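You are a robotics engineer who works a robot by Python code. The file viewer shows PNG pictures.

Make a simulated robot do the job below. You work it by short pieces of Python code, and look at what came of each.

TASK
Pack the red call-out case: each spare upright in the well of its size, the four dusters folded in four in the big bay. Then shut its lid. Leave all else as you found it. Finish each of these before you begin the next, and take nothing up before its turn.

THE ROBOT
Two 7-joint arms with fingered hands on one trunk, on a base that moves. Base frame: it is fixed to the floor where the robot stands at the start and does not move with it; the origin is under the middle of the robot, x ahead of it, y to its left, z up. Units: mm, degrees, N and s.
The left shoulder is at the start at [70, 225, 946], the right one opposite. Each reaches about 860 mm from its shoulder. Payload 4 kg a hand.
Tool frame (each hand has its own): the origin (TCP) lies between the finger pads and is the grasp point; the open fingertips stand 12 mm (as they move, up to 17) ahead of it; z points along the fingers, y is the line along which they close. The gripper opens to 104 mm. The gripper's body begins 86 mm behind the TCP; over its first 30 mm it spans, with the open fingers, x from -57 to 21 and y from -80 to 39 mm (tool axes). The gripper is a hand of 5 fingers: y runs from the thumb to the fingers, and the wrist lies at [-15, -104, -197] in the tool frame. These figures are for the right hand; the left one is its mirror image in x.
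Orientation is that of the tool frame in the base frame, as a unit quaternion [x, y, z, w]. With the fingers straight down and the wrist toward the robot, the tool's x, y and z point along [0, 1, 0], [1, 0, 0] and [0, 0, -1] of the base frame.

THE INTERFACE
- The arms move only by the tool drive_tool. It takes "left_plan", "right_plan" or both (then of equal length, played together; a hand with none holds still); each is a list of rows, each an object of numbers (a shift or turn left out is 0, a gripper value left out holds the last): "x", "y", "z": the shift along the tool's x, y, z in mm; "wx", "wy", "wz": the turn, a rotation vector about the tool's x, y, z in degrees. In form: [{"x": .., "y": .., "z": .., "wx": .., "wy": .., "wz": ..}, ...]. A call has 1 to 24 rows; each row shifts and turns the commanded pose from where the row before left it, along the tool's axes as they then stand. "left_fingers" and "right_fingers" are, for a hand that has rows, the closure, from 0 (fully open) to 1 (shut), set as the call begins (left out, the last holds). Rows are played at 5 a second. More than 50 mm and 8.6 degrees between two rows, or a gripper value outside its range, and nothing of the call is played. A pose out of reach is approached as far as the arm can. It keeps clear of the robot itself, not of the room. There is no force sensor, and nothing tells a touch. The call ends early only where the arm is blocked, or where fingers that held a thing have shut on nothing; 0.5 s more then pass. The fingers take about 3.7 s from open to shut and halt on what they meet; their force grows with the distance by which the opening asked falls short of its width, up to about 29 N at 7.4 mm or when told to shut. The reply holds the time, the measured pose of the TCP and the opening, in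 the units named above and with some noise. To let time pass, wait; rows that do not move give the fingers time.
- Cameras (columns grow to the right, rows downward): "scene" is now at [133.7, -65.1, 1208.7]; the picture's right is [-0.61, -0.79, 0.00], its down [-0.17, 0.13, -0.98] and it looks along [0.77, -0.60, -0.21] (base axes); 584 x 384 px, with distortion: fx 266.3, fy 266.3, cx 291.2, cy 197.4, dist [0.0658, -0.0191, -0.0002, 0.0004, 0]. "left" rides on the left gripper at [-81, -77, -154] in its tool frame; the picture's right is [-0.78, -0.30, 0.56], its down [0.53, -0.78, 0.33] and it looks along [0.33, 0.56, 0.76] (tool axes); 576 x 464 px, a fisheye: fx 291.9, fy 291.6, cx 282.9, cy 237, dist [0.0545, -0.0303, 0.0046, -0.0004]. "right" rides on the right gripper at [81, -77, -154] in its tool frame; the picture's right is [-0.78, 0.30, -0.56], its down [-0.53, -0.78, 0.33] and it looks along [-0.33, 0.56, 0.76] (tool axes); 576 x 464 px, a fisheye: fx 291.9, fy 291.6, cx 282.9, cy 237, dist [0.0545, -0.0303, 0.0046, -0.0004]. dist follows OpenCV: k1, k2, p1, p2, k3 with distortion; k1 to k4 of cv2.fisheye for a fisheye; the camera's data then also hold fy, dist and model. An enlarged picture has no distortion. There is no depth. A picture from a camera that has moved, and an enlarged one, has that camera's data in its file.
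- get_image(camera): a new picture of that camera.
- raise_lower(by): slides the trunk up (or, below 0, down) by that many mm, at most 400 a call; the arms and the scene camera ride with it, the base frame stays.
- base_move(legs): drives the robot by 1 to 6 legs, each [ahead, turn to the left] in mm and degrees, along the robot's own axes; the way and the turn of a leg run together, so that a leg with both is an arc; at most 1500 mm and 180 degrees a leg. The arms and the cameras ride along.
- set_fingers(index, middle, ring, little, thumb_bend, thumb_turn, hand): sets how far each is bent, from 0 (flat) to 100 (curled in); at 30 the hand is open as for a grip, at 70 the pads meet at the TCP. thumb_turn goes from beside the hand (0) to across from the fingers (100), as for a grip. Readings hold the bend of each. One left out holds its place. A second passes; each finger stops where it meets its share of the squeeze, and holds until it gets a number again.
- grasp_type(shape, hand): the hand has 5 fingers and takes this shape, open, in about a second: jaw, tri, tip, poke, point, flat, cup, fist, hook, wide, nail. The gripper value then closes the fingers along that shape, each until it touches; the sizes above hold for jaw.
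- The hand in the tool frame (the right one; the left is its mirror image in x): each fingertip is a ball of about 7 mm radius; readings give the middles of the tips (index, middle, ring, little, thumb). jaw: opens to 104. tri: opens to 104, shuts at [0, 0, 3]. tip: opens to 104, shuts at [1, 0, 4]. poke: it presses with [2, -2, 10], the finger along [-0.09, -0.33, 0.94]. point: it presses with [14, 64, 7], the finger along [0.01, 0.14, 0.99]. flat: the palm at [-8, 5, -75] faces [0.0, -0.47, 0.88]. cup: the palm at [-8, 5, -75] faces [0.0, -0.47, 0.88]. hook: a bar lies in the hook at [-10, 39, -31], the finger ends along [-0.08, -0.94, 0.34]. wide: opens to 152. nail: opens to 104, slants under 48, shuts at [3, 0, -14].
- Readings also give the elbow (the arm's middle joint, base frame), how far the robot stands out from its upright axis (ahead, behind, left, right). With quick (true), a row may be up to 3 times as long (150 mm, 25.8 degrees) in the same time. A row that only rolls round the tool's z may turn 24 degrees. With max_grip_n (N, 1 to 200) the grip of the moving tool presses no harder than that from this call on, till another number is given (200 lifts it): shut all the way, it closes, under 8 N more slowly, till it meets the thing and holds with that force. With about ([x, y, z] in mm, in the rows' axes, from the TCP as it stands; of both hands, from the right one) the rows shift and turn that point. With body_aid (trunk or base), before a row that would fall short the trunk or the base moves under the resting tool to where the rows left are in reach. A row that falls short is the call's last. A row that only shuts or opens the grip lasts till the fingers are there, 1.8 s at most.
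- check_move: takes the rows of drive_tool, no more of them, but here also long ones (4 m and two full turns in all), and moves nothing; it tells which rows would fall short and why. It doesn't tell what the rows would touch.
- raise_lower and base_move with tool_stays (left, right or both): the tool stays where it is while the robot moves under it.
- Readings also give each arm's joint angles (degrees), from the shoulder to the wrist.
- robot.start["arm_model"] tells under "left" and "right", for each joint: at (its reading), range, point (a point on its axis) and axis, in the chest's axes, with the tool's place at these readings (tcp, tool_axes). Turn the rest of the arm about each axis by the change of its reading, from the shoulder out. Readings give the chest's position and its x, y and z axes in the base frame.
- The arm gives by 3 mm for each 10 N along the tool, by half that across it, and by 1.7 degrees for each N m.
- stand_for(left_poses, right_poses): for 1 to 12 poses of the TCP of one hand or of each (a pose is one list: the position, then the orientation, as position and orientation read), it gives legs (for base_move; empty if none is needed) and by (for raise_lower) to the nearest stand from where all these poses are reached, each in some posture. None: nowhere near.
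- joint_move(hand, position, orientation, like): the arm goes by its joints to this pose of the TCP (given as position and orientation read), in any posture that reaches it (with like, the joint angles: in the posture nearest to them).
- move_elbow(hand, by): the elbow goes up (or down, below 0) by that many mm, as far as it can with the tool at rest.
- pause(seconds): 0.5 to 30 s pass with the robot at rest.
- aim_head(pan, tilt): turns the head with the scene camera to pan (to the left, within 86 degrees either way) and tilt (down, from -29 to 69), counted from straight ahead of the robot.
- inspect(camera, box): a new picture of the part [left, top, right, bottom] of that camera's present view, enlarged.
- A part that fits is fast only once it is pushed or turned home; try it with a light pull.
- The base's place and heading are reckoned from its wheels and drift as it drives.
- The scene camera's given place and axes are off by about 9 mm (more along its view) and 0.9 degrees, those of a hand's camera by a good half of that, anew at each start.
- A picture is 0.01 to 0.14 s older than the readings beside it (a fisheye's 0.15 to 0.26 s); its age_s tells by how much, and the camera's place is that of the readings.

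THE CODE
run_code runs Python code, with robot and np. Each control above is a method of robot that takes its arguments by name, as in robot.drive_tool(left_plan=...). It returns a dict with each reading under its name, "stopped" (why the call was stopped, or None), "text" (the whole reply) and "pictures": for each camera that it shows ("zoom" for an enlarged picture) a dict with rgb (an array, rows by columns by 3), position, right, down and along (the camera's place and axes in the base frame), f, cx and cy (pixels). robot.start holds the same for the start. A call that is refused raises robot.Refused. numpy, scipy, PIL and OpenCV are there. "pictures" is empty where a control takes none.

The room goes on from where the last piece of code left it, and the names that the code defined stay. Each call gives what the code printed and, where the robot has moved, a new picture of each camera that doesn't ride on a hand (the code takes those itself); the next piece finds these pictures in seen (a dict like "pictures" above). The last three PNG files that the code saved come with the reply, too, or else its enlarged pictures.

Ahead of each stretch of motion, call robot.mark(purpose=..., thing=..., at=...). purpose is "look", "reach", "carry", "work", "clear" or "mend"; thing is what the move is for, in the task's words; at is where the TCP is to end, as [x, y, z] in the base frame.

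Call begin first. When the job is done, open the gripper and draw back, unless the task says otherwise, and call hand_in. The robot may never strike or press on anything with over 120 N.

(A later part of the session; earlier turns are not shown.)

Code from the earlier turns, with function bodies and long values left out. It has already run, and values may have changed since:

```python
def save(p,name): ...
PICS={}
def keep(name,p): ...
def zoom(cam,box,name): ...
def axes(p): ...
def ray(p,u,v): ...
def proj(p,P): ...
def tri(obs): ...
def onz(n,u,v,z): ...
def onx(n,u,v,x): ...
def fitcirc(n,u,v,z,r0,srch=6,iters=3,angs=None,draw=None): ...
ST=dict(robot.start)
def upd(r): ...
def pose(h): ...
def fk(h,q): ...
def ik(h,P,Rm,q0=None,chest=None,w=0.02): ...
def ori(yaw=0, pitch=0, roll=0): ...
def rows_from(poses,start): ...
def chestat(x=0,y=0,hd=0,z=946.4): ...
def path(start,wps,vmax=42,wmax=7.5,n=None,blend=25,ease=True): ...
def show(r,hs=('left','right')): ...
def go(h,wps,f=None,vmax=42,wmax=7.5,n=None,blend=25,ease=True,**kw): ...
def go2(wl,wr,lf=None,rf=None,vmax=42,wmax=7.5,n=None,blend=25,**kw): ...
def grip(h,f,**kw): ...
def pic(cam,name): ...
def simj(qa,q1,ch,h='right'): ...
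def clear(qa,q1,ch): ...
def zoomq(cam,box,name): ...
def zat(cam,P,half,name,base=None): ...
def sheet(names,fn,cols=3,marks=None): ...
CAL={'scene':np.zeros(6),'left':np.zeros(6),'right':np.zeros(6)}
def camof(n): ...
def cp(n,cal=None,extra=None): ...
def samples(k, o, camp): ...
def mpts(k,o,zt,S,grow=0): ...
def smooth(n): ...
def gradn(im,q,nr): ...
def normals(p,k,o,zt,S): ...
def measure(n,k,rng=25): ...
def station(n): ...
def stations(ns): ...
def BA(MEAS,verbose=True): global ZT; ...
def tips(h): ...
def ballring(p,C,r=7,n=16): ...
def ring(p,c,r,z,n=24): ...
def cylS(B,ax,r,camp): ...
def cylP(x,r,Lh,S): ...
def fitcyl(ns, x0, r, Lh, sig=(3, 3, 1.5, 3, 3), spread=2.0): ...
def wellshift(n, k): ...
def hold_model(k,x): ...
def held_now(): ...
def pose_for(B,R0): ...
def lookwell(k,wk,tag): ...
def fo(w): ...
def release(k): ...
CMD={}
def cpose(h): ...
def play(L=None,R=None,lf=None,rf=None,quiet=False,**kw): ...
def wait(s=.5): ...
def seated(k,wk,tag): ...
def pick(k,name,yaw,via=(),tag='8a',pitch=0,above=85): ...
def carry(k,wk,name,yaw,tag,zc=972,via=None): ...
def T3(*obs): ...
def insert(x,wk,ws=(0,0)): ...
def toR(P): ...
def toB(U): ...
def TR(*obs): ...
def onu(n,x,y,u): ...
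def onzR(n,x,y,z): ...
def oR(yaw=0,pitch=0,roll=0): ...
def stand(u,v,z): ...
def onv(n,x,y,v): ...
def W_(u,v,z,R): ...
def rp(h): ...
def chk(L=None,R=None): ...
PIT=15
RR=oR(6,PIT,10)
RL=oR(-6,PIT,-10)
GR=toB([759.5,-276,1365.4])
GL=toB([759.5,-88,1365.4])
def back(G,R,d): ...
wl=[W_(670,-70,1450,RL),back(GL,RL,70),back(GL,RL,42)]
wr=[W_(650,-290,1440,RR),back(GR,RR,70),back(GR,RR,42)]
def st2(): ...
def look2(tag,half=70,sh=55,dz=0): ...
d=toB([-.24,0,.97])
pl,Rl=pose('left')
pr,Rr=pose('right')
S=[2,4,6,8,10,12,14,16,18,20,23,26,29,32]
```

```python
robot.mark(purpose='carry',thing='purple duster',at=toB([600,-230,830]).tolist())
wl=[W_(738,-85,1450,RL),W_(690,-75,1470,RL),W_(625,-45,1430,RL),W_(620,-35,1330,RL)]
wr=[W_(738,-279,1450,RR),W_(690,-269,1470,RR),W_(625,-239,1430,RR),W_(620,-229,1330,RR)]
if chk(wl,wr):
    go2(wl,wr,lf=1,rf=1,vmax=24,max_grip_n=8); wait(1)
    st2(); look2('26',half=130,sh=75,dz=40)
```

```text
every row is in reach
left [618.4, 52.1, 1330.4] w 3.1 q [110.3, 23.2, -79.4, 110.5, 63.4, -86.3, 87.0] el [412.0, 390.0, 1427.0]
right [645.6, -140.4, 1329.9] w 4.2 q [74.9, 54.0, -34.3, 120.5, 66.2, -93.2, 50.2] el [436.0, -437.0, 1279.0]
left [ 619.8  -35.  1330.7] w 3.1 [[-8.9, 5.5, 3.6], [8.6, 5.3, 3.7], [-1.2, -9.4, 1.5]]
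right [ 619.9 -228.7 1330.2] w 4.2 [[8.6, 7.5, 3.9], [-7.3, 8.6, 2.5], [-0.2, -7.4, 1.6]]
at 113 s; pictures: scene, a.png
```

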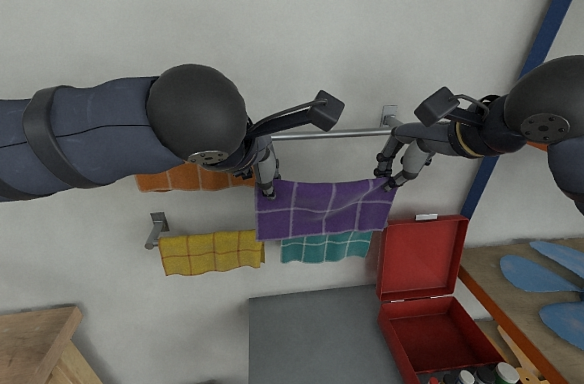

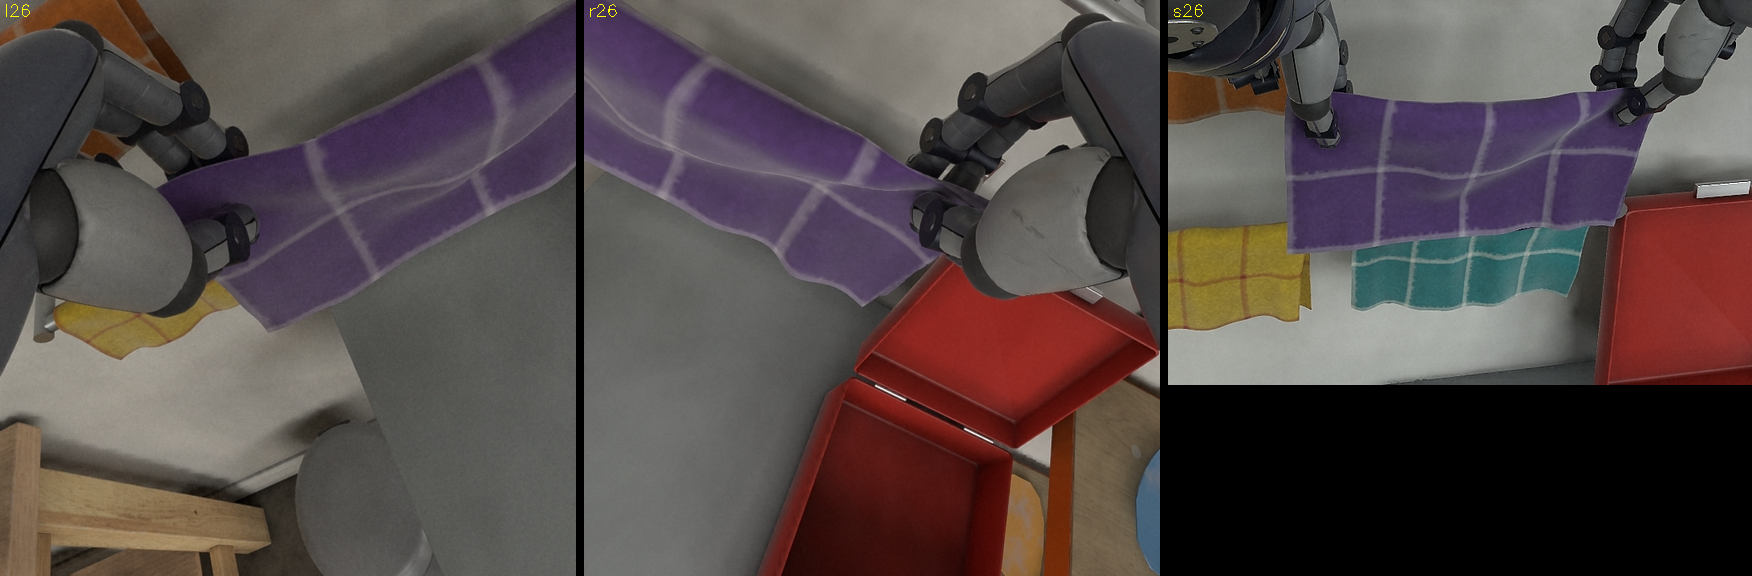

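```python
robot.mark(purpose='carry',thing='purple duster',at=toB([560,-229,826]).tolist())
r=upd(robot.raise_lower(by=-170)); CMD.clear(); show(r)
upd(robot.aim_head(pan=-12,tilt=45))
def RLp(p): return oR(-6,p,-10)
def RRp(p): return oR(6,p,10)
vl,vr=-35,-229
pts=[(660,960,15),(672,900,15)]
wl=[W_(u,vl,z,RLp(p)) for u,z,p in pts];wr=[W_(u,vr,z,RRp(p)) for u,z,p in pts]
pts2=[(655,872,18),(620,845,24),(575,828,30)]
wl2=[W_(u,vl,z,RLp(p)) for u,z,p in pts2];wr2=[W_(u,vr,z,RRp(p)) for u,z,p in pts2]
if chk(wl+wl2,wr+wr2):
    go2(wl,wr,vmax=30); wait()
    st2(); look2('27',half=130,sh=75,dz=40)
```

```text
left [618.3, 51.6, 1161.4] w 3.1 q [110.1, 23.0, -79.4, 110.4, 63.3, -86.4, 86.9] el [412.0, 390.0, 1258.0]
right [644.9, -139.9, 1160.0] w 4.2 q [74.8, 54.2, -34.5, 120.8, 66.2, -92.9, 50.4] el [436.0, -437.0, 1110.0]
every row is in reach
left [670.7, 57.3, 899.8] w 3.1 q [84.1, 22.6, -99.3, 107.0, 27.6, -69.7, 99.0] el [431.0, 390.0, 1111.0]
right [698.0, -133.2, 899.1] w 4.2 q [39.5, 56.8, -45.0, 116.8, 35.7, -57.4, 53.3] el [371.0, -454.0, 1007.0]
left [672.1 -36.3 900.2] w 3.1 [[-8.9, 5.5, 3.6], [8.6, 5.3, 3.7], [-1.2, -9.4, 1.5]]
right [ 671.9 -228.9  899.8] w 4.2 [[8.6, 7.5, 3.9], [-7.3, 8.6, 2.5], [-0.2, -7.4, 1.6]]
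at 121 s; pictures: scene, a.png
```

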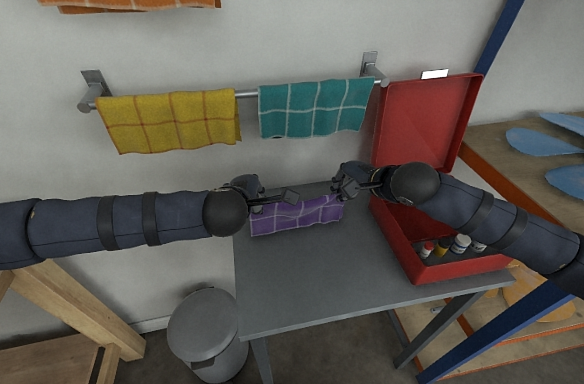

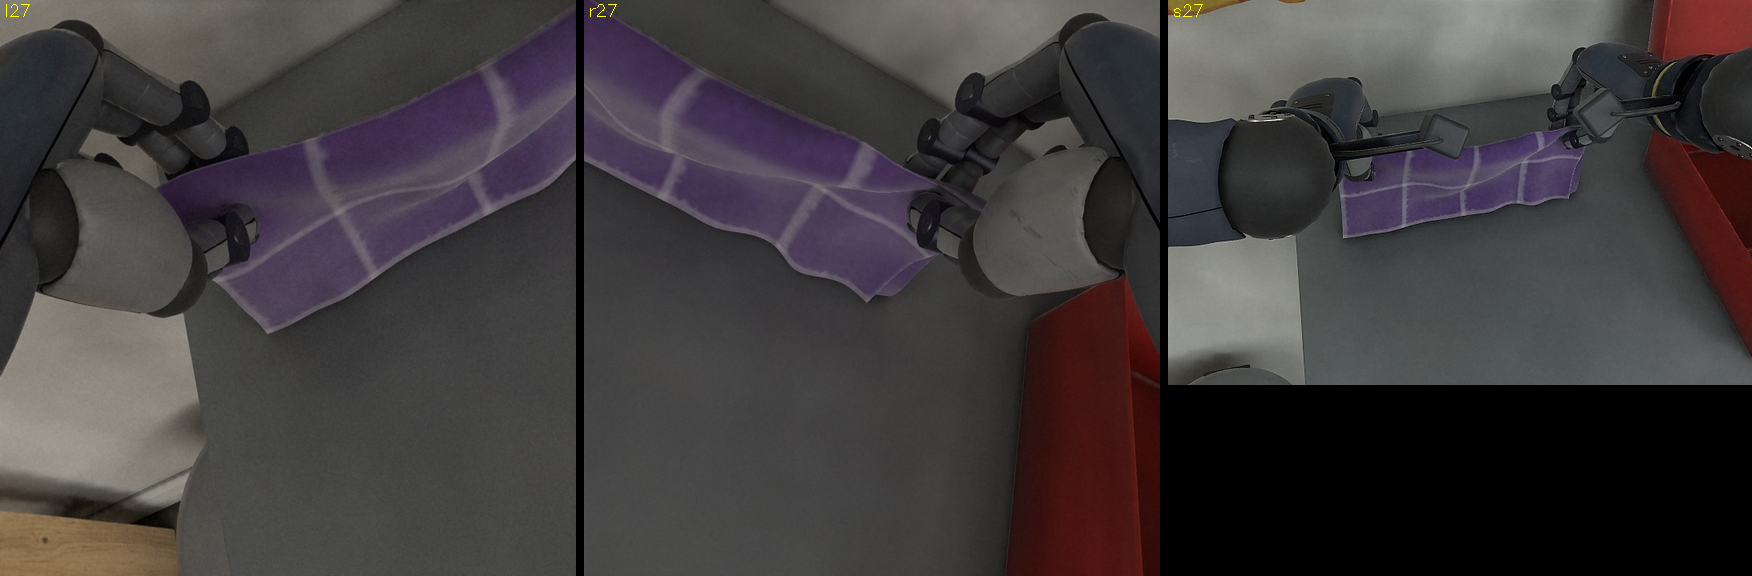

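```python
print(TR(('l27',268,333),('s27',1343-1168,238)),TR(('r27',867-584,302),('s27',1568-1168,199)))
pts2=[(655,878,17),(620,850,23),(570,828,30)]
wl2=[W_(u,vl,z,RLp(p)) for u,z,p in pts2];wr2=[W_(u,vr,z,RRp(p)) for u,z,p in pts2]
go2(wl2,wr2,vmax=14,wmax=4); wait()
st2(); look2('28',half=130,sh=75,dz=0)
```

```text
(array([669.2,  -4.1, 792.8]), [0.1, 0.1]) (array([ 674.6, -242.2,  789.4]), [0.4, 0.4])
left [568.9, 44.5, 827.6] w 3.1 q [69.7, 18.9, -113.0, 119.9, -8.1, -92.5, 117.2] el [420.0, 369.0, 1027.9]
right [596.7, -147.3, 828.6] w 4.2 q [0.2, 62.4, -36.2, 131.5, -16.0, -44.6, 83.3] el [258.0, -489.0, 983.0]
left [569.8 -35.1 828. ] w 3.1 [[-8.9, 5.5, 3.6], [8.6, 5.3, 3.7], [-1.0, -8.1, 1.8]]
right [ 570.3 -229.   828.3] w 4.2 [[8.6, 7.5, 3.9], [-7.3, 8.6, 2.5], [-0.2, -7.4, 1.6]]
at 124 s; pictures: scene, a.png
```

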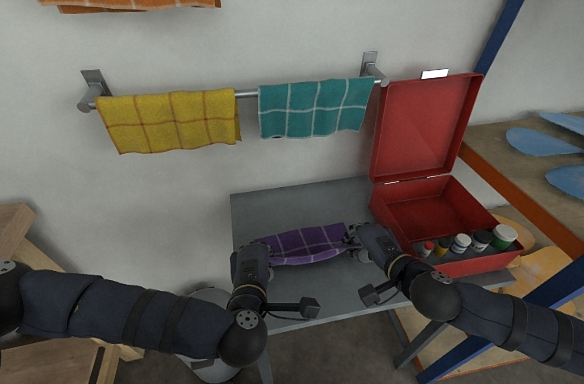

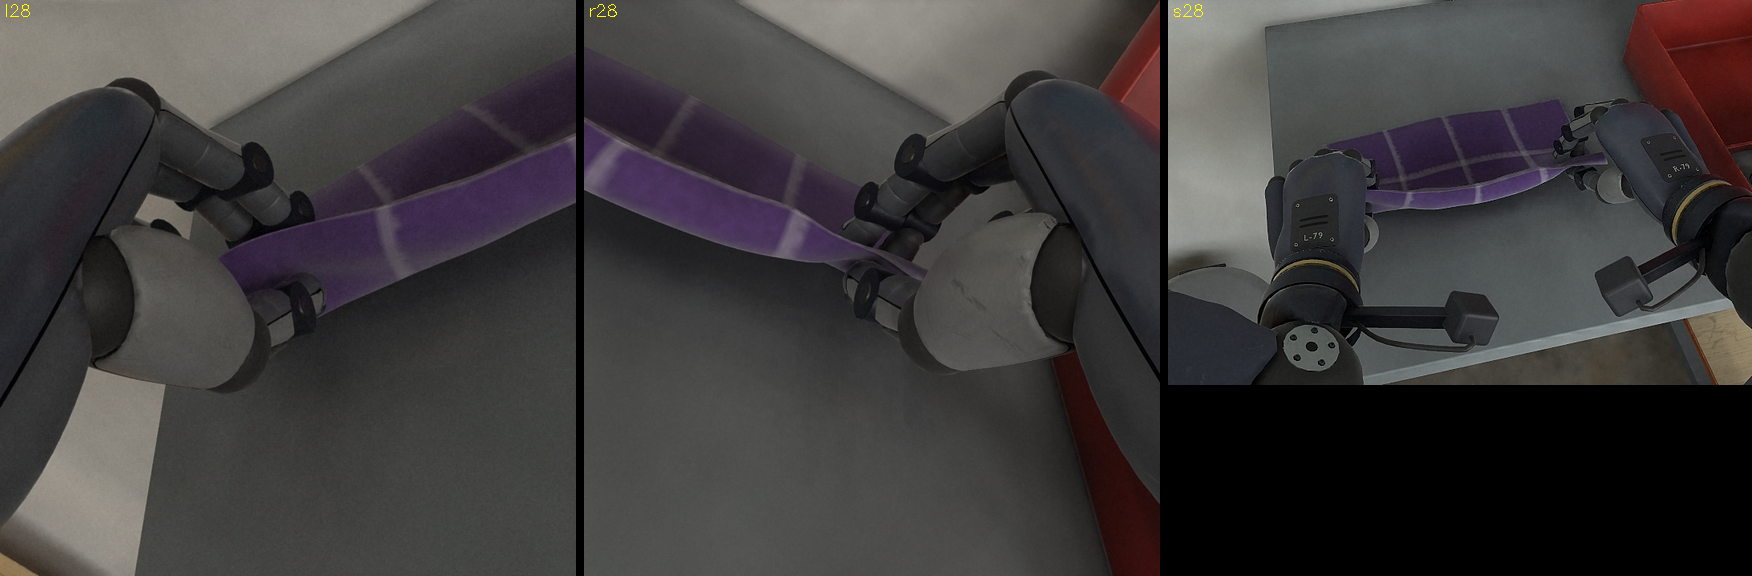

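```python
go2([W_(560,vl,822,RLp(30))],[W_(560,vr,822,RRp(30))],n=2)
robot.mark(purpose='clear',thing='purple duster',at=toB([540,vr,900]).tolist())
S=[(558,823),(556,824),(552,825),(547,826),(541,828),(535,833)]
play(L=[W_(u,vl,z,RLp(30)) for u,z in S],R=[W_(u,vr,z,RRp(30)) for u,z in S],lf=fo(34),rf=fo(34))
go2([W_(535,vl,860,RLp(26)),W_(560,vl+30,930,oR(-25,12,-8))],[W_(535,vr,860,RRp(26)),W_(560,vr-10,930,oR(25,12,8))],vmax=25); wait(1)
st2()
C=toB([605,-132,797])
zat('left',C,170,'l29');zat('right',C,170,'r29');zat('scene',C,55,'s29'); sheet(['l29','r29','s29'],'a.png',3)
```

```text
left [559.0, 43.0, 822.2] w 3.1 q [68.4, 18.6, -113.6, 120.5, -9.5, -94.0, 117.4] el [418.0, 367.0, 1021.0]
right [586.4, -149.1, 821.5] w 4.2 q [-3.2, 62.3, -35.2, 132.0, -19.5, -44.4, 85.5] el [249.0, -490.0, 982.0]
left [534.5, 39.5, 832.5] w 33.0 q [67.8, 17.6, -114.0, 124.7, -9.9, -99.2, 116.9] el [418.0, 361.0, 1018.0]
right [561.6, -152.1, 832.2] w 35.1 q [-8.4, 65.3, -33.1, 136.8, -22.4, -46.6, 88.4] el [238.0, -500.0, 998.0]
left [555.0, 73.0, 930.5] w 33.0 q [90.3, 36.5, -101.0, 130.3, 34.0, -63.7, 89.0] el [388.0, 456.0, 1145.0]
right [587.4, -158.9, 930.0] w 35.1 q [30.9, 78.3, -37.2, 132.2, 60.6, -45.5, 34.5] el [300.0, -517.0, 1088.0]
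left [559.7  -4.9 929.8] w 33.0 [[-8.9, 24.2, 4.3], [9.4, 24.3, 3.8], [0.0, -24.3, 3.3]]
right [ 559.4 -238.9  929.6] w 35.1 [[8.6, 24.7, 4.1], [-7.5, 23.6, 4.3], [-0.4, -25.3, 2.4]]
at 129 s; pictures: scene, a.png
```

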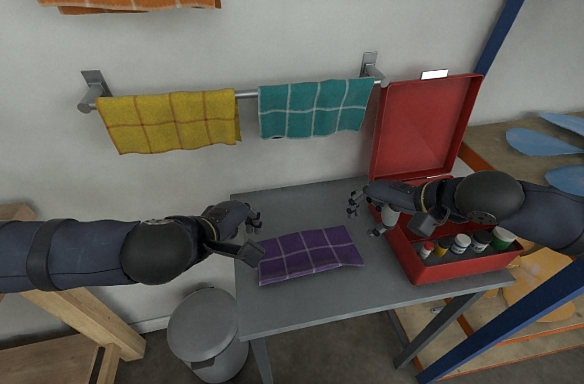

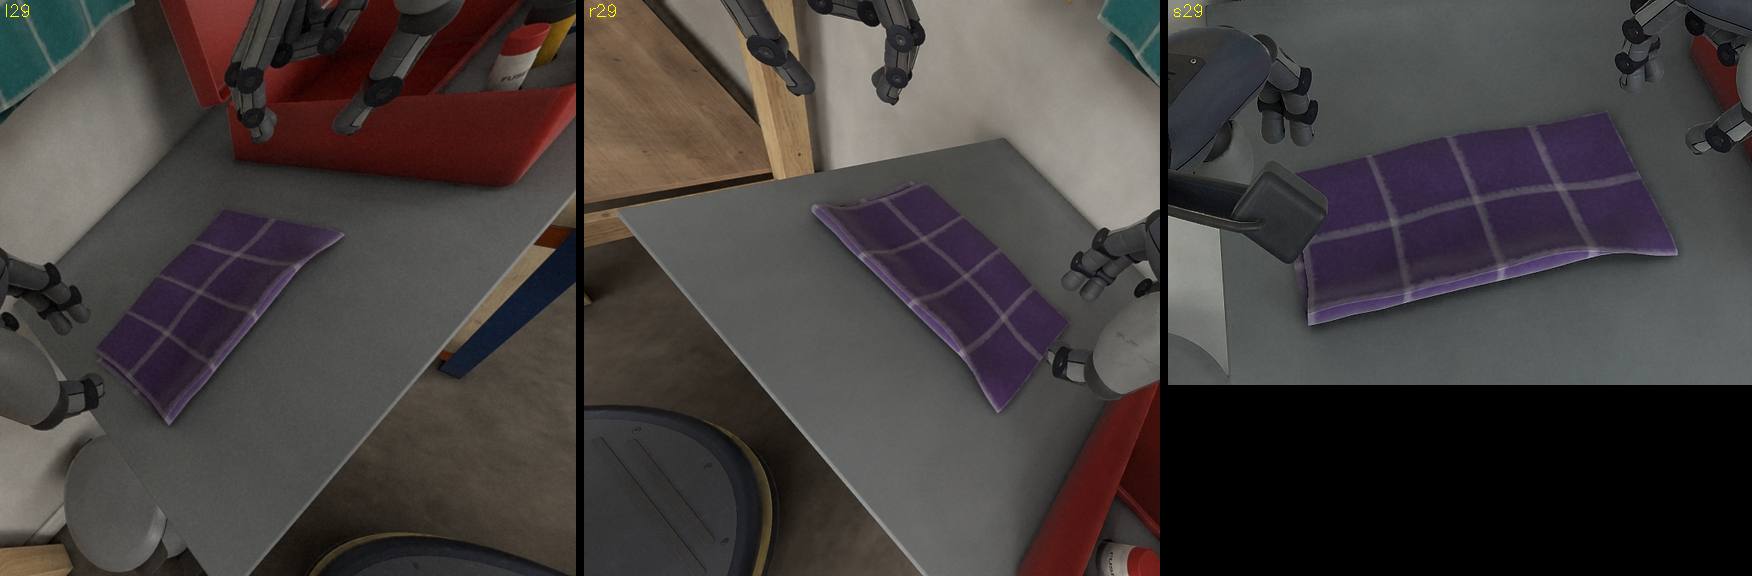

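```python
X1,X2=584,1168
pts={'FR':[(223,210),(1068-X1,323),(1607-X2,112)],'NR':[(345,235),(998-X1,412),(1677-X2,255)],'NL':[(168,424),(812-X1,207),(1309-X2,325)],'FL':[(97,351),(925-X1,184),None],
 'c1':[(172,329),(903-X1,244),(1396-X2,221)],'c2':[(203,291),(966-X1,278),(1477-X2,201)],'c3':[(235,256),(1006-X1,318),(1560-X2,186)]}
for k,v in pts.items():
    print(k,TR(*[(n,*p) for n,p in zip(['l29','r29','s29'],v) if p]))
print('table FL',TR(('r29',619-X1,211),('s28',0,0))[0]*0, onzR('r29',619-X1,211,795), onzR('r29',1003-X1,138,795))
zat('left',toB([600,-15,797]),60,'l29a');zat('right',toB([600,-250,797]),60,'r29a');zat('right',toB([600,-15,797]),48,'r29b');zat('left',toB([600,-250,797]),48,'l29b')
sheet(['l29a','r29b','r29a','l29b'],'a.png',2)
```

```text
FR (array([ 654. , -250. ,  797.6]), [0.3, 0.3, 0.5])
NR (array([ 529. , -254.9,  798.7]), [0.8, 1.3, 0.7])
NL (array([526.3,  -9.8, 808.2]), [0.6, 2.2, 2.2])
FL (array([643.6,  -8.8, 796.8]), [1.3, 1.3])
c1 (array([574.5, -77.4, 816.3]), [5.3, 10.6, 5.9])
c2 (array([ 595.9, -136.9,  798.8]), [1.7, 1.0, 2.0])
c3 (array([ 600.8, -197. ,  792.4]), [0.9, 1.2, 0.4])
table FL [ 0. -0.  0.] [437.2  39.9 795. ] [833.   40.9 795. ]
at 129 s; pictures: a.png
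```

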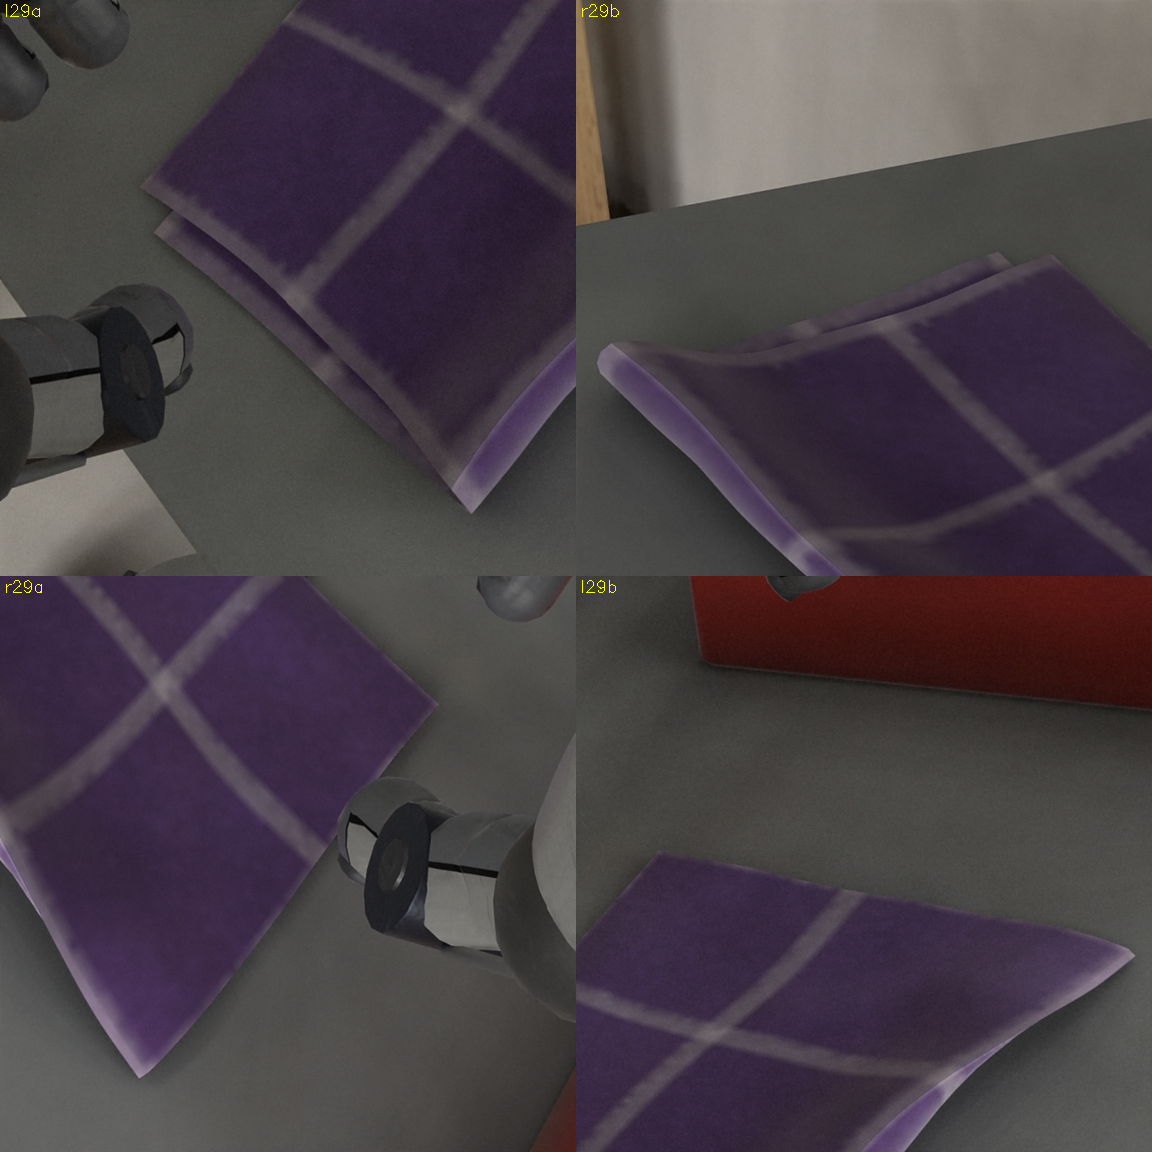

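```python
print('edge mid top',onzR('l29a',297,298,799),'bottom',onzR('l29a',318,378,796),'corner bottom',onzR('l29a',155,233,796))
RF=oR(-88,3,0)
wl=[W_(592,-22,850,RF),W_(592,-22,811,RF)]
full=wl+[W_(592,-60,880,RF),W_(594,-140,910,oR(-88,-5)),W_(598,-240,830,oR(-88,-15))]
chk(full)
for P,R in full: print(ik('left',P,R))
robot.mark(purpose='reach',thing='purple duster',at=wl[-1][0].tolist())
go('left',wl[:1]+[W_(592,-22,825,RF)],f=fo(42),vmax=25)
go('left',wl[1:],n=3); wait()
st2()
def look3(tag,C,hl=70,hr=48,hs=32,mark=None):
    zat('left',C,hl,'l'+tag);zat('right',C,hr,'r'+tag);zat('scene',C,hs,'s'+tag)
    ns=['l'+tag,'r'+tag,'s'+tag]; mk=None
    if mark: mk={n:[ballring(cp(n),tips(mark)[i]) for i in(0,1,4)] for n in ns}
    sheet(ns,'a.png',3,mk)
look3('30',pose('left')[0],mark='left')
```

```text
edge mid top [588.6 -15.4 799. ] bottom [572.6  -5.9 796. ] corner bottom [633.   -0.4 796. ]
every row is in reach
(array([ 68.2 ,  29.47, -79.18,  95.19,  89.91, -55.45, -29.96]), np.float64(0.045728838112417326), array([ 393.61,  421.4 , 1040.46]), array([ 584.04,  176.01, 1041.48]))
(array([ 65.12,  28.78, -81.27,  92.46,  88.71, -52.03, -33.01]), np.float64(0.04962720930362716), array([ 389.37,  417.06, 1024.33]), array([ 584.04,  176.  , 1002.48]))
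(array([ 71.44,  23.94, -78.57,  93.66,  88.89, -57.42, -24.63]), np.float64(0.04317149427230353), array([ 415.11,  394.85, 1052.46]), array([ 589.33,  138.39, 1071.47]))
(array([ 77.94,   6.56, -79.33,  81.06,  85.49, -66.28, -16.77]), np.float64(0.03977863029571343), array([ 457.23,  302.02, 1081.89]), array([ 607.27,   32.13, 1115.54]))
(array([ 72.76, -20.85, -80.95,  44.51,  77.22, -68.85, -25.53]), np.float64(0.0721846398869411), array([ 444.15,  144.62, 1060.96]), array([ 631.53, -102.75, 1047.5 ]))
left [588.8, 60.3, 824.7] w 39.8 q [89.2, 26.7, -111.9, 93.4, 113.6, -32.7, -38.6] el [421.0, 412.0, 1134.0]
left [589.1, 59.8, 813.7] w 40.3 q [87.7, 26.3, -111.9, 92.3, 112.9, -32.0, -39.1] el [422.0, 409.0, 1127.0]
left [591.9 -22.5 813.6] w 41.3 [[-9.6, 27.6, 4.0], [8.5, 28.7, 4.2], [0.3, -28.7, 2.1]]
right [ 559.  -238.8  929.7] w 35.1 [[8.6, 24.7, 4.1], [-7.5, 23.6, 4.3], [-0.4, -25.3, 2.4]]
at 133 s; pictures: scene, a.png
```

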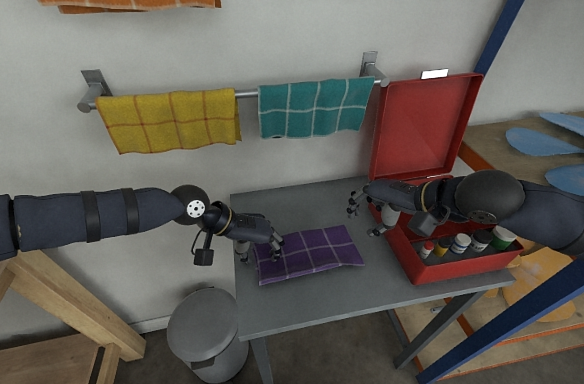

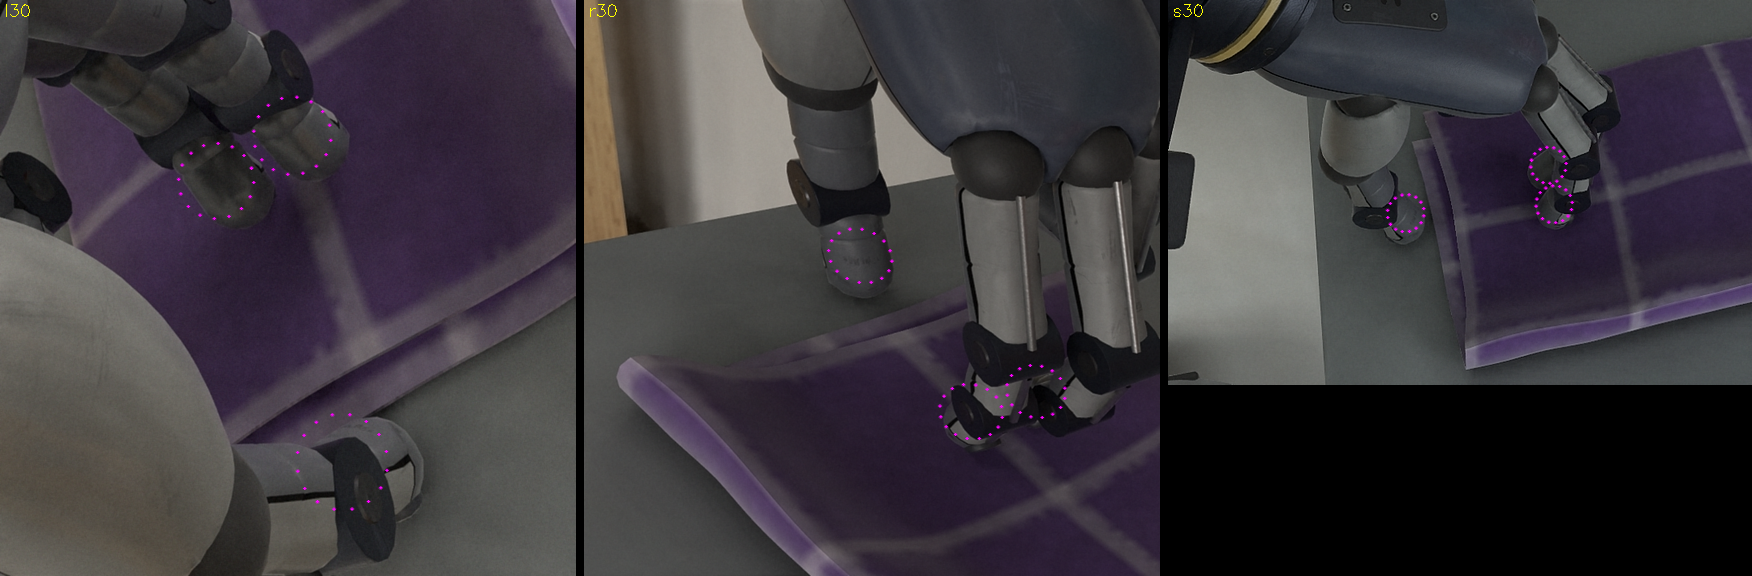

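```python
print(toR(tips('left')),pose('left')[1].as_matrix(), RF.as_matrix())
print(ST['left_bend'])
print(TR(('r30',862-584,265),('s30',1404-1168,222),('l30',378,465)))
print(TR(('r30',1060-584,497),('s30',1626-1168,192)))
zat('right',tips('left')[4],24,'r30a');zat('scene',tips('left')[4],16,'s30a')
sheet(['r30a','s30a'],'a.png')
# table plane from its corners, seen by two or three cameras now
pic('left','l30f');pic('right','r30f');pic('scene','s30f');
```

```text
[[583.12 -50.52 810.95]
 [601.25 -51.11 810.76]
 [616.86 -12.25 868.15]
 [628.41 -10.09 874.85]
 [591.41   6.06 810.12]] [[ 0.99  0.17  0.01]
 [ 0.17 -0.98 -0.05]
 [-0.    0.05 -1.  ]] [[ 0.98  0.17  0.01]
 [ 0.17 -0.98 -0.05]
 [ 0.    0.05 -1.  ]]
[54.0, 54.0, 95.0, 96.0, 54.0, 100.0]
(array([590.8,   7. , 804.6]), [2.0, 0.2, 2.1])
(array([587.7, -79.6, 804.3]), [0.8, 0.8])
at 133 s; pictures: l30f.png, r30f.png, s30f.png
```

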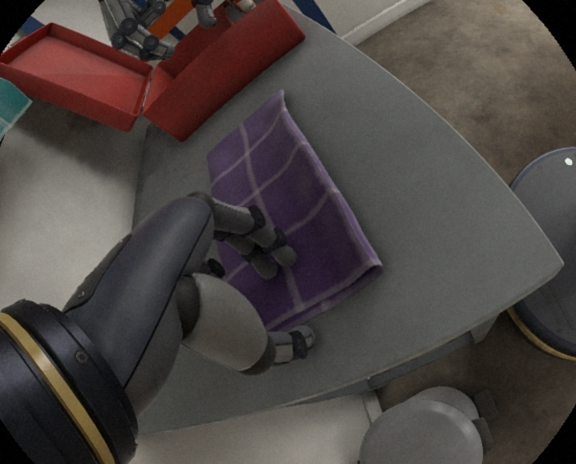

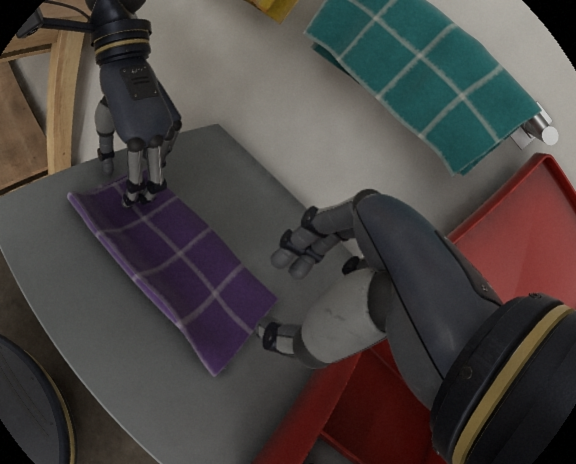

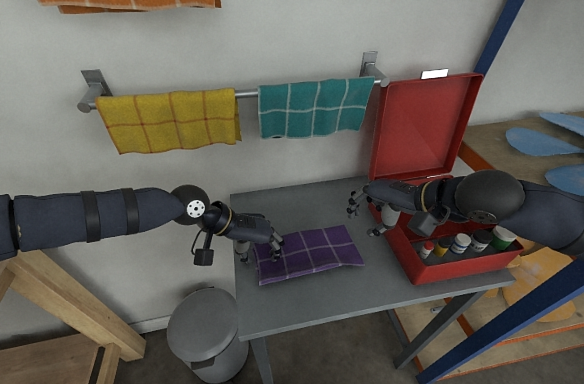

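```python
CAL0={k:v.copy() for k,v in CAL.items()}
for cam,n in [('scene','s4'),('left','l2'),('right','r2')]:
    CAL[cam][:3]+=axes(PICS[n]).T@np.array([0,0,3.5])
print(CAL)
robot.mark(purpose='work',thing='purple duster',at=toB([598,-240,830]).tolist())
grip('left',1,max_grip_n=8); wait(); st2()
look3('31',pose('left')[0],mark=None)
```

```text
{'scene': array([-4.89, -4.9 , -2.12, -0.2 , -0.19, -0.16]), 'left': array([ 0.06, -4.95, -2.53, -0.22, -0.34, -0.02]), 'right': array([-2.14, -2.92, -5.24, -0.12,  0.12, -0.12])}
left [589.2, 59.9, 812.4] w 0.0 q [87.6, 26.3, -111.9, 92.3, 112.9, -31.9, -39.2] el [422.0, 410.0, 1126.0]
[[-7.3, -0.8, 3.0], [8.7, 0.5, 2.5], [25.0, -7.5, -59.8], [36.4, -7.8, -66.2], [1.2, -4.9, 1.6]]
left [591.8 -22.7 812.4] w 0.0 [[-7.3, -0.8, 3.0], [8.7, 0.5, 2.5], [1.2, -4.9, 1.6]]
right [ 559.2 -238.9  929.8] w 35.1 [[8.6, 24.7, 4.1], [-7.5, 23.6, 4.3], [-0.4, -25.3, 2.4]]
at 136 s; pictures: scene, a.png
```

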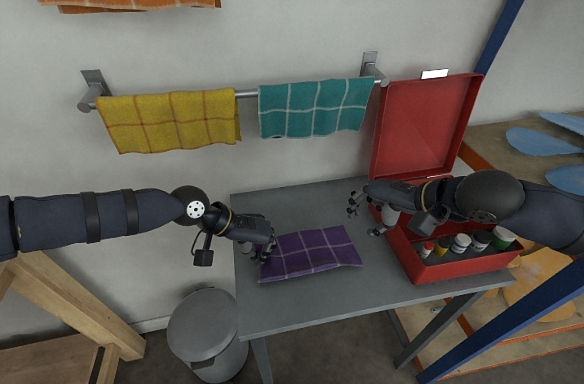

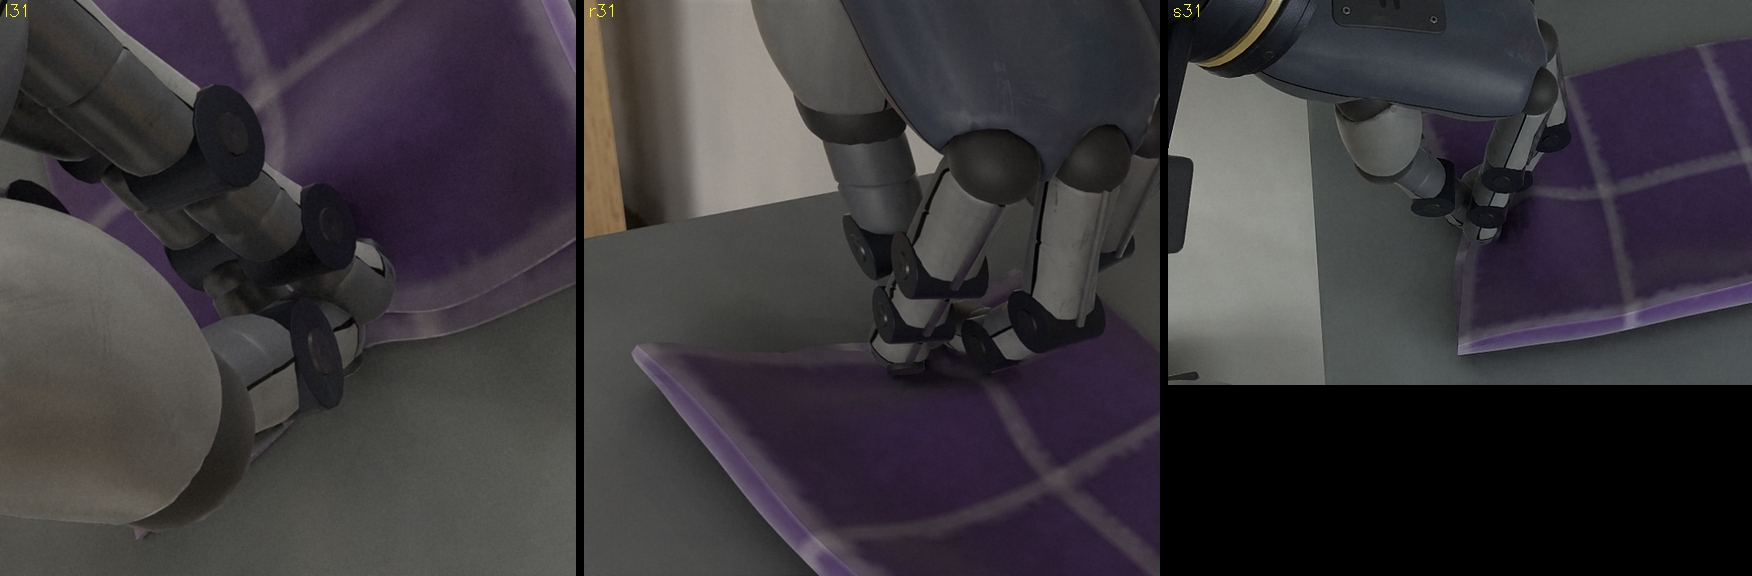

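```python
go('left',[W_(592,-26,832,RF)],vmax=8,n=3); wait(); st2()
look3('32',pose('left')[0]-[0,0,10],mark=None)
```

```text
left [589.1, 57.1, 830.8] w 0.0 q [89.5, 26.6, -111.2, 93.7, 112.8, -33.2, -37.3] el [422.0, 411.0, 1136.0]
left [591.3 -25.3 830.8] w 0.0 [[-8.3, -0.8, 3.0], [9.3, 2.1, 2.9], [1.3, -6.5, 1.8]]
right [ 559.5 -239.   929.6] w 35.1 [[8.6, 24.7, 4.1], [-7.5, 23.6, 4.3], [-0.4, -25.3, 2.4]]
at 138 s; pictures: scene, a.png
```

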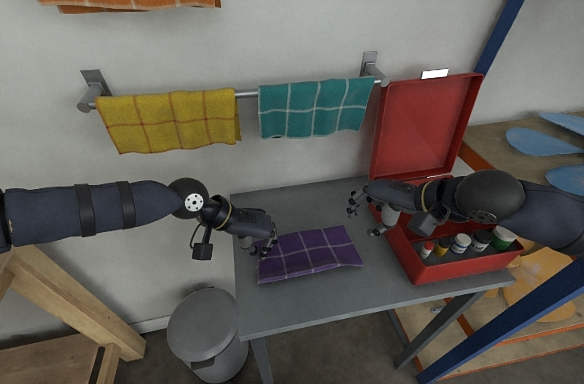

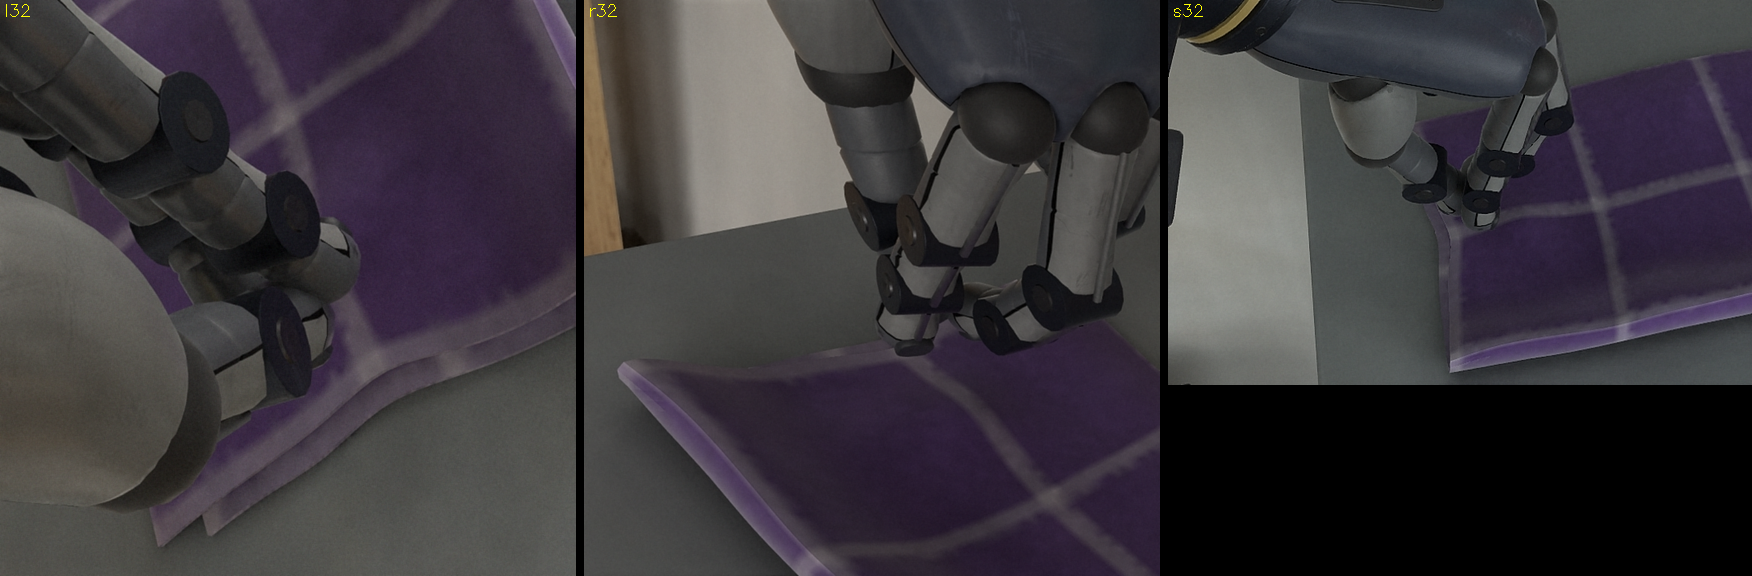

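```python
zat('left',pose('right')[0]+[0,0,15],48,'l32a');zat('scene',pose('right')[0]+[0,0,15],28,'s32a')
mk={n:[ballring(cp(n),tips('right')[i]) for i in(0,1,4)] for n in['l32a','s32a']}
sheet(['l32a','s32a'],'a.png',2,mk)
zat('right',pose('left')[0]+[0,0,5],40,'r32a');zat('scene',pose('left')[0]+[0,0,5],20,'s32b')
mk={n:[ballring(cp(n),tips('left')[i]) for i in(0,1,4)] for n in['r32a','s32b']}
sheet(['r32a','s32b'],'b.png',2,mk)
```

```text
at 138 s; pictures: a.png, b.png
```

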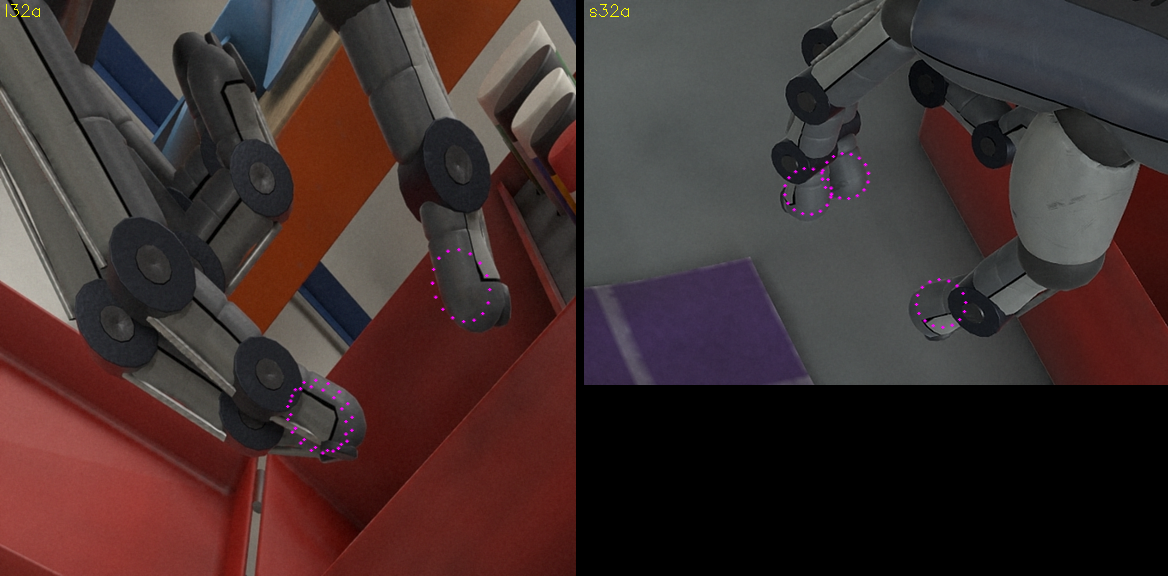

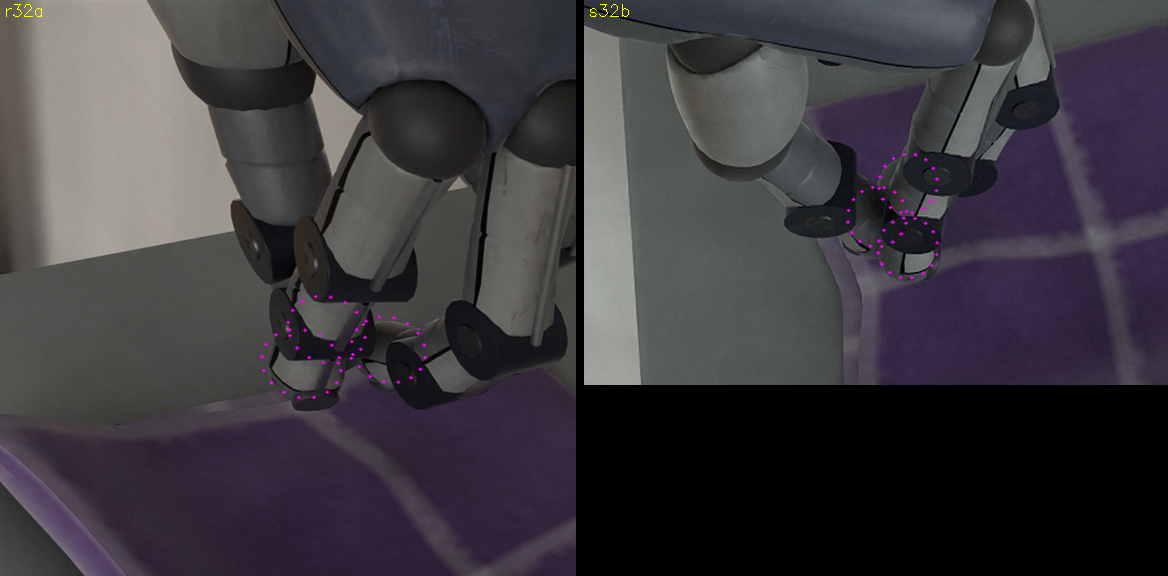

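```python
zat('left',toB([535,-40,810]),60,'l32c');zat('right',toB([535,-40,810]),40,'r32c');zat('scene',toB([535,-40,810]),22,'s32c')
sheet(['l32c','r32c','s32c'],'a.png',3)
```

```text
at 138 s; pictures: a.png
```

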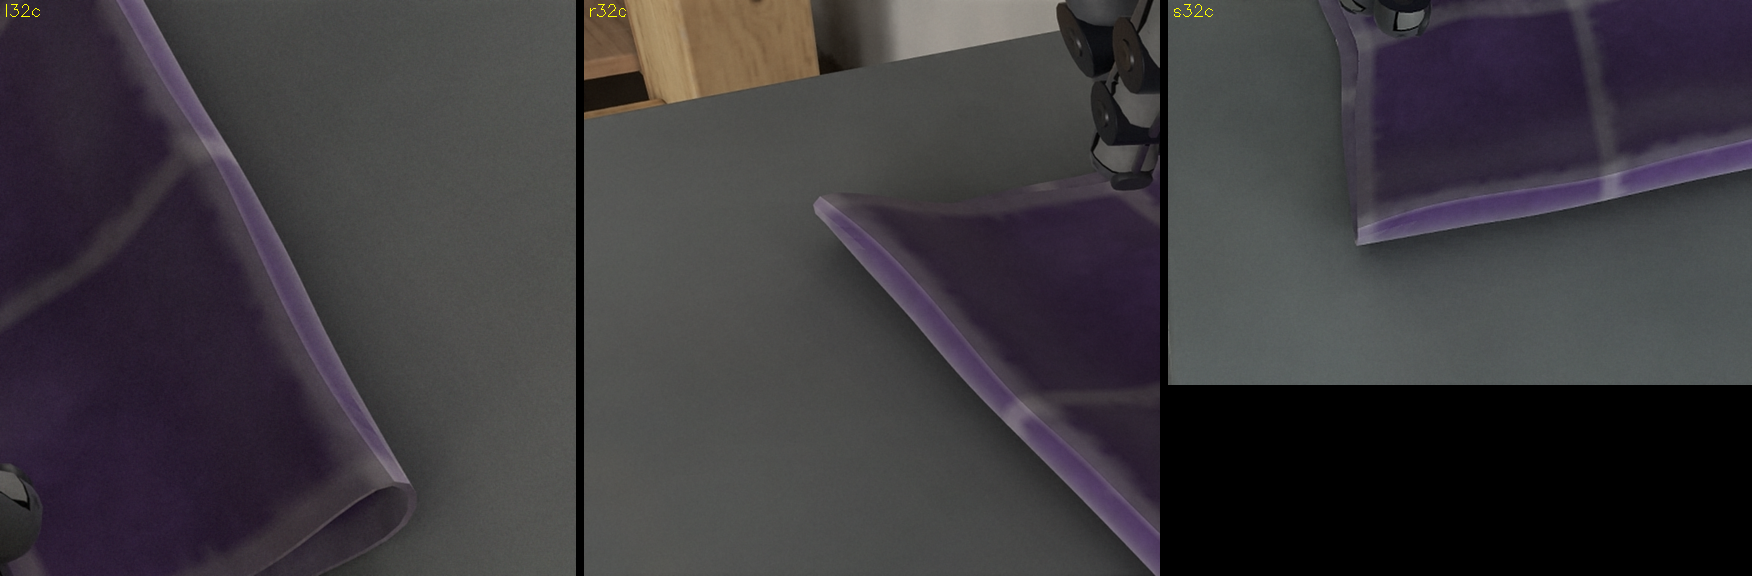

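```python
print('line x',TR(('l32c',213,152),('r32c',1022-584,410),('s32c',1610-1168,180)))
print('corner',TR(('l32c',408,484),('r32c',816-584,206),('s32c',1358-1168,240)))
print([onv('l32c',x,y,-10) for x,y in [(397,484),(416,503),(400,532),(350,560),(340,515),(280,556)]])
print('table corner',TR(('l30f',564,263),('r29',619-584,211),('s30f',239,341)), TR(('r30f',218,124),('s30f',230,194)))
print('case',TR(('l30f',305,37),('s30f',416,285)),TR(('l30f',180,141),('s30f',369,208)))
```

```text
line x (array([532.3, -70.1, 812.3]), [0.7, 0.7, 0.0])
corner (array([529.6,  -6.7, 812. ]), [0.6, 0.9, 0.4])
[array([531.3, -10. , 804.9]), array([531.8, -10. , 794.6]), array([537.1, -10. , 786.2]), array([546.1, -10. , 784.5]), array([540.5, -10. , 803.9]), array([552. , -10. , 799.8])]
table corner (array([433.2,  41.7, 794.1]), [0.8, 3.7, 3.2]) (array([837.7,  41.7, 796.7]), [0.0, 0.0])
case (array([ 463.3, -346.5,  798.8]), [0.5, 0.5]) (array([ 699. , -338.6,  802.9]), [3.1, 3.1])
at 138 s; pictures: none, as the robot has not moved
```

```python
Rm=oR(-12,6,0)
robot.mark(purpose='mend',thing='purple duster',at=toB([540,-36,814]).tolist())
go('left',[W_(560,-30,848,oR(-50,5)),W_(541,-36,838,Rm)],f=fo(36),vmax=25)
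go('left',[W_(541,-36,813.5,Rm)],n=4); 
grip('left',1,max_grip_n=8); wait(); st2()
look3('33',pose('left')[0],mark=None)
```

```text
left [541.6, 39.2, 837.5] w 38.2 q [79.0, 18.5, -104.3, 120.8, 28.2, -85.3, 99.5] el [437.0, 368.0, 1080.0]
left [541.3, 38.7, 815.1] w 37.2 q [76.4, 18.2, -106.0, 118.9, 25.0, -83.8, 99.8] el [434.0, 366.0, 1065.0]
left [541.5, 39.5, 814.7] w 0.0 q [76.3, 18.3, -106.1, 118.9, 24.8, -83.8, 99.9] el [433.0, 367.0, 1065.0]
[[-9.6, 3.2, 3.0], [7.6, 1.8, 5.3], [25.0, -6.5, -60.8], [35.5, -7.2, -67.2], [-1.4, -10.3, 3.7]]
left [541.9 -36.7 814.8] w 0.0 [[-9.6, 3.2, 3.0], [8.8, 2.0, 6.1], [0.5, -9.9, 3.6]]
right [ 559.3 -239.3  929.7] w 35.1 [[8.6, 24.7, 4.1], [-7.5, 23.6, 4.3], [-0.4, -25.3, 2.4]]
at 145 s; pictures: scene, a.png
```

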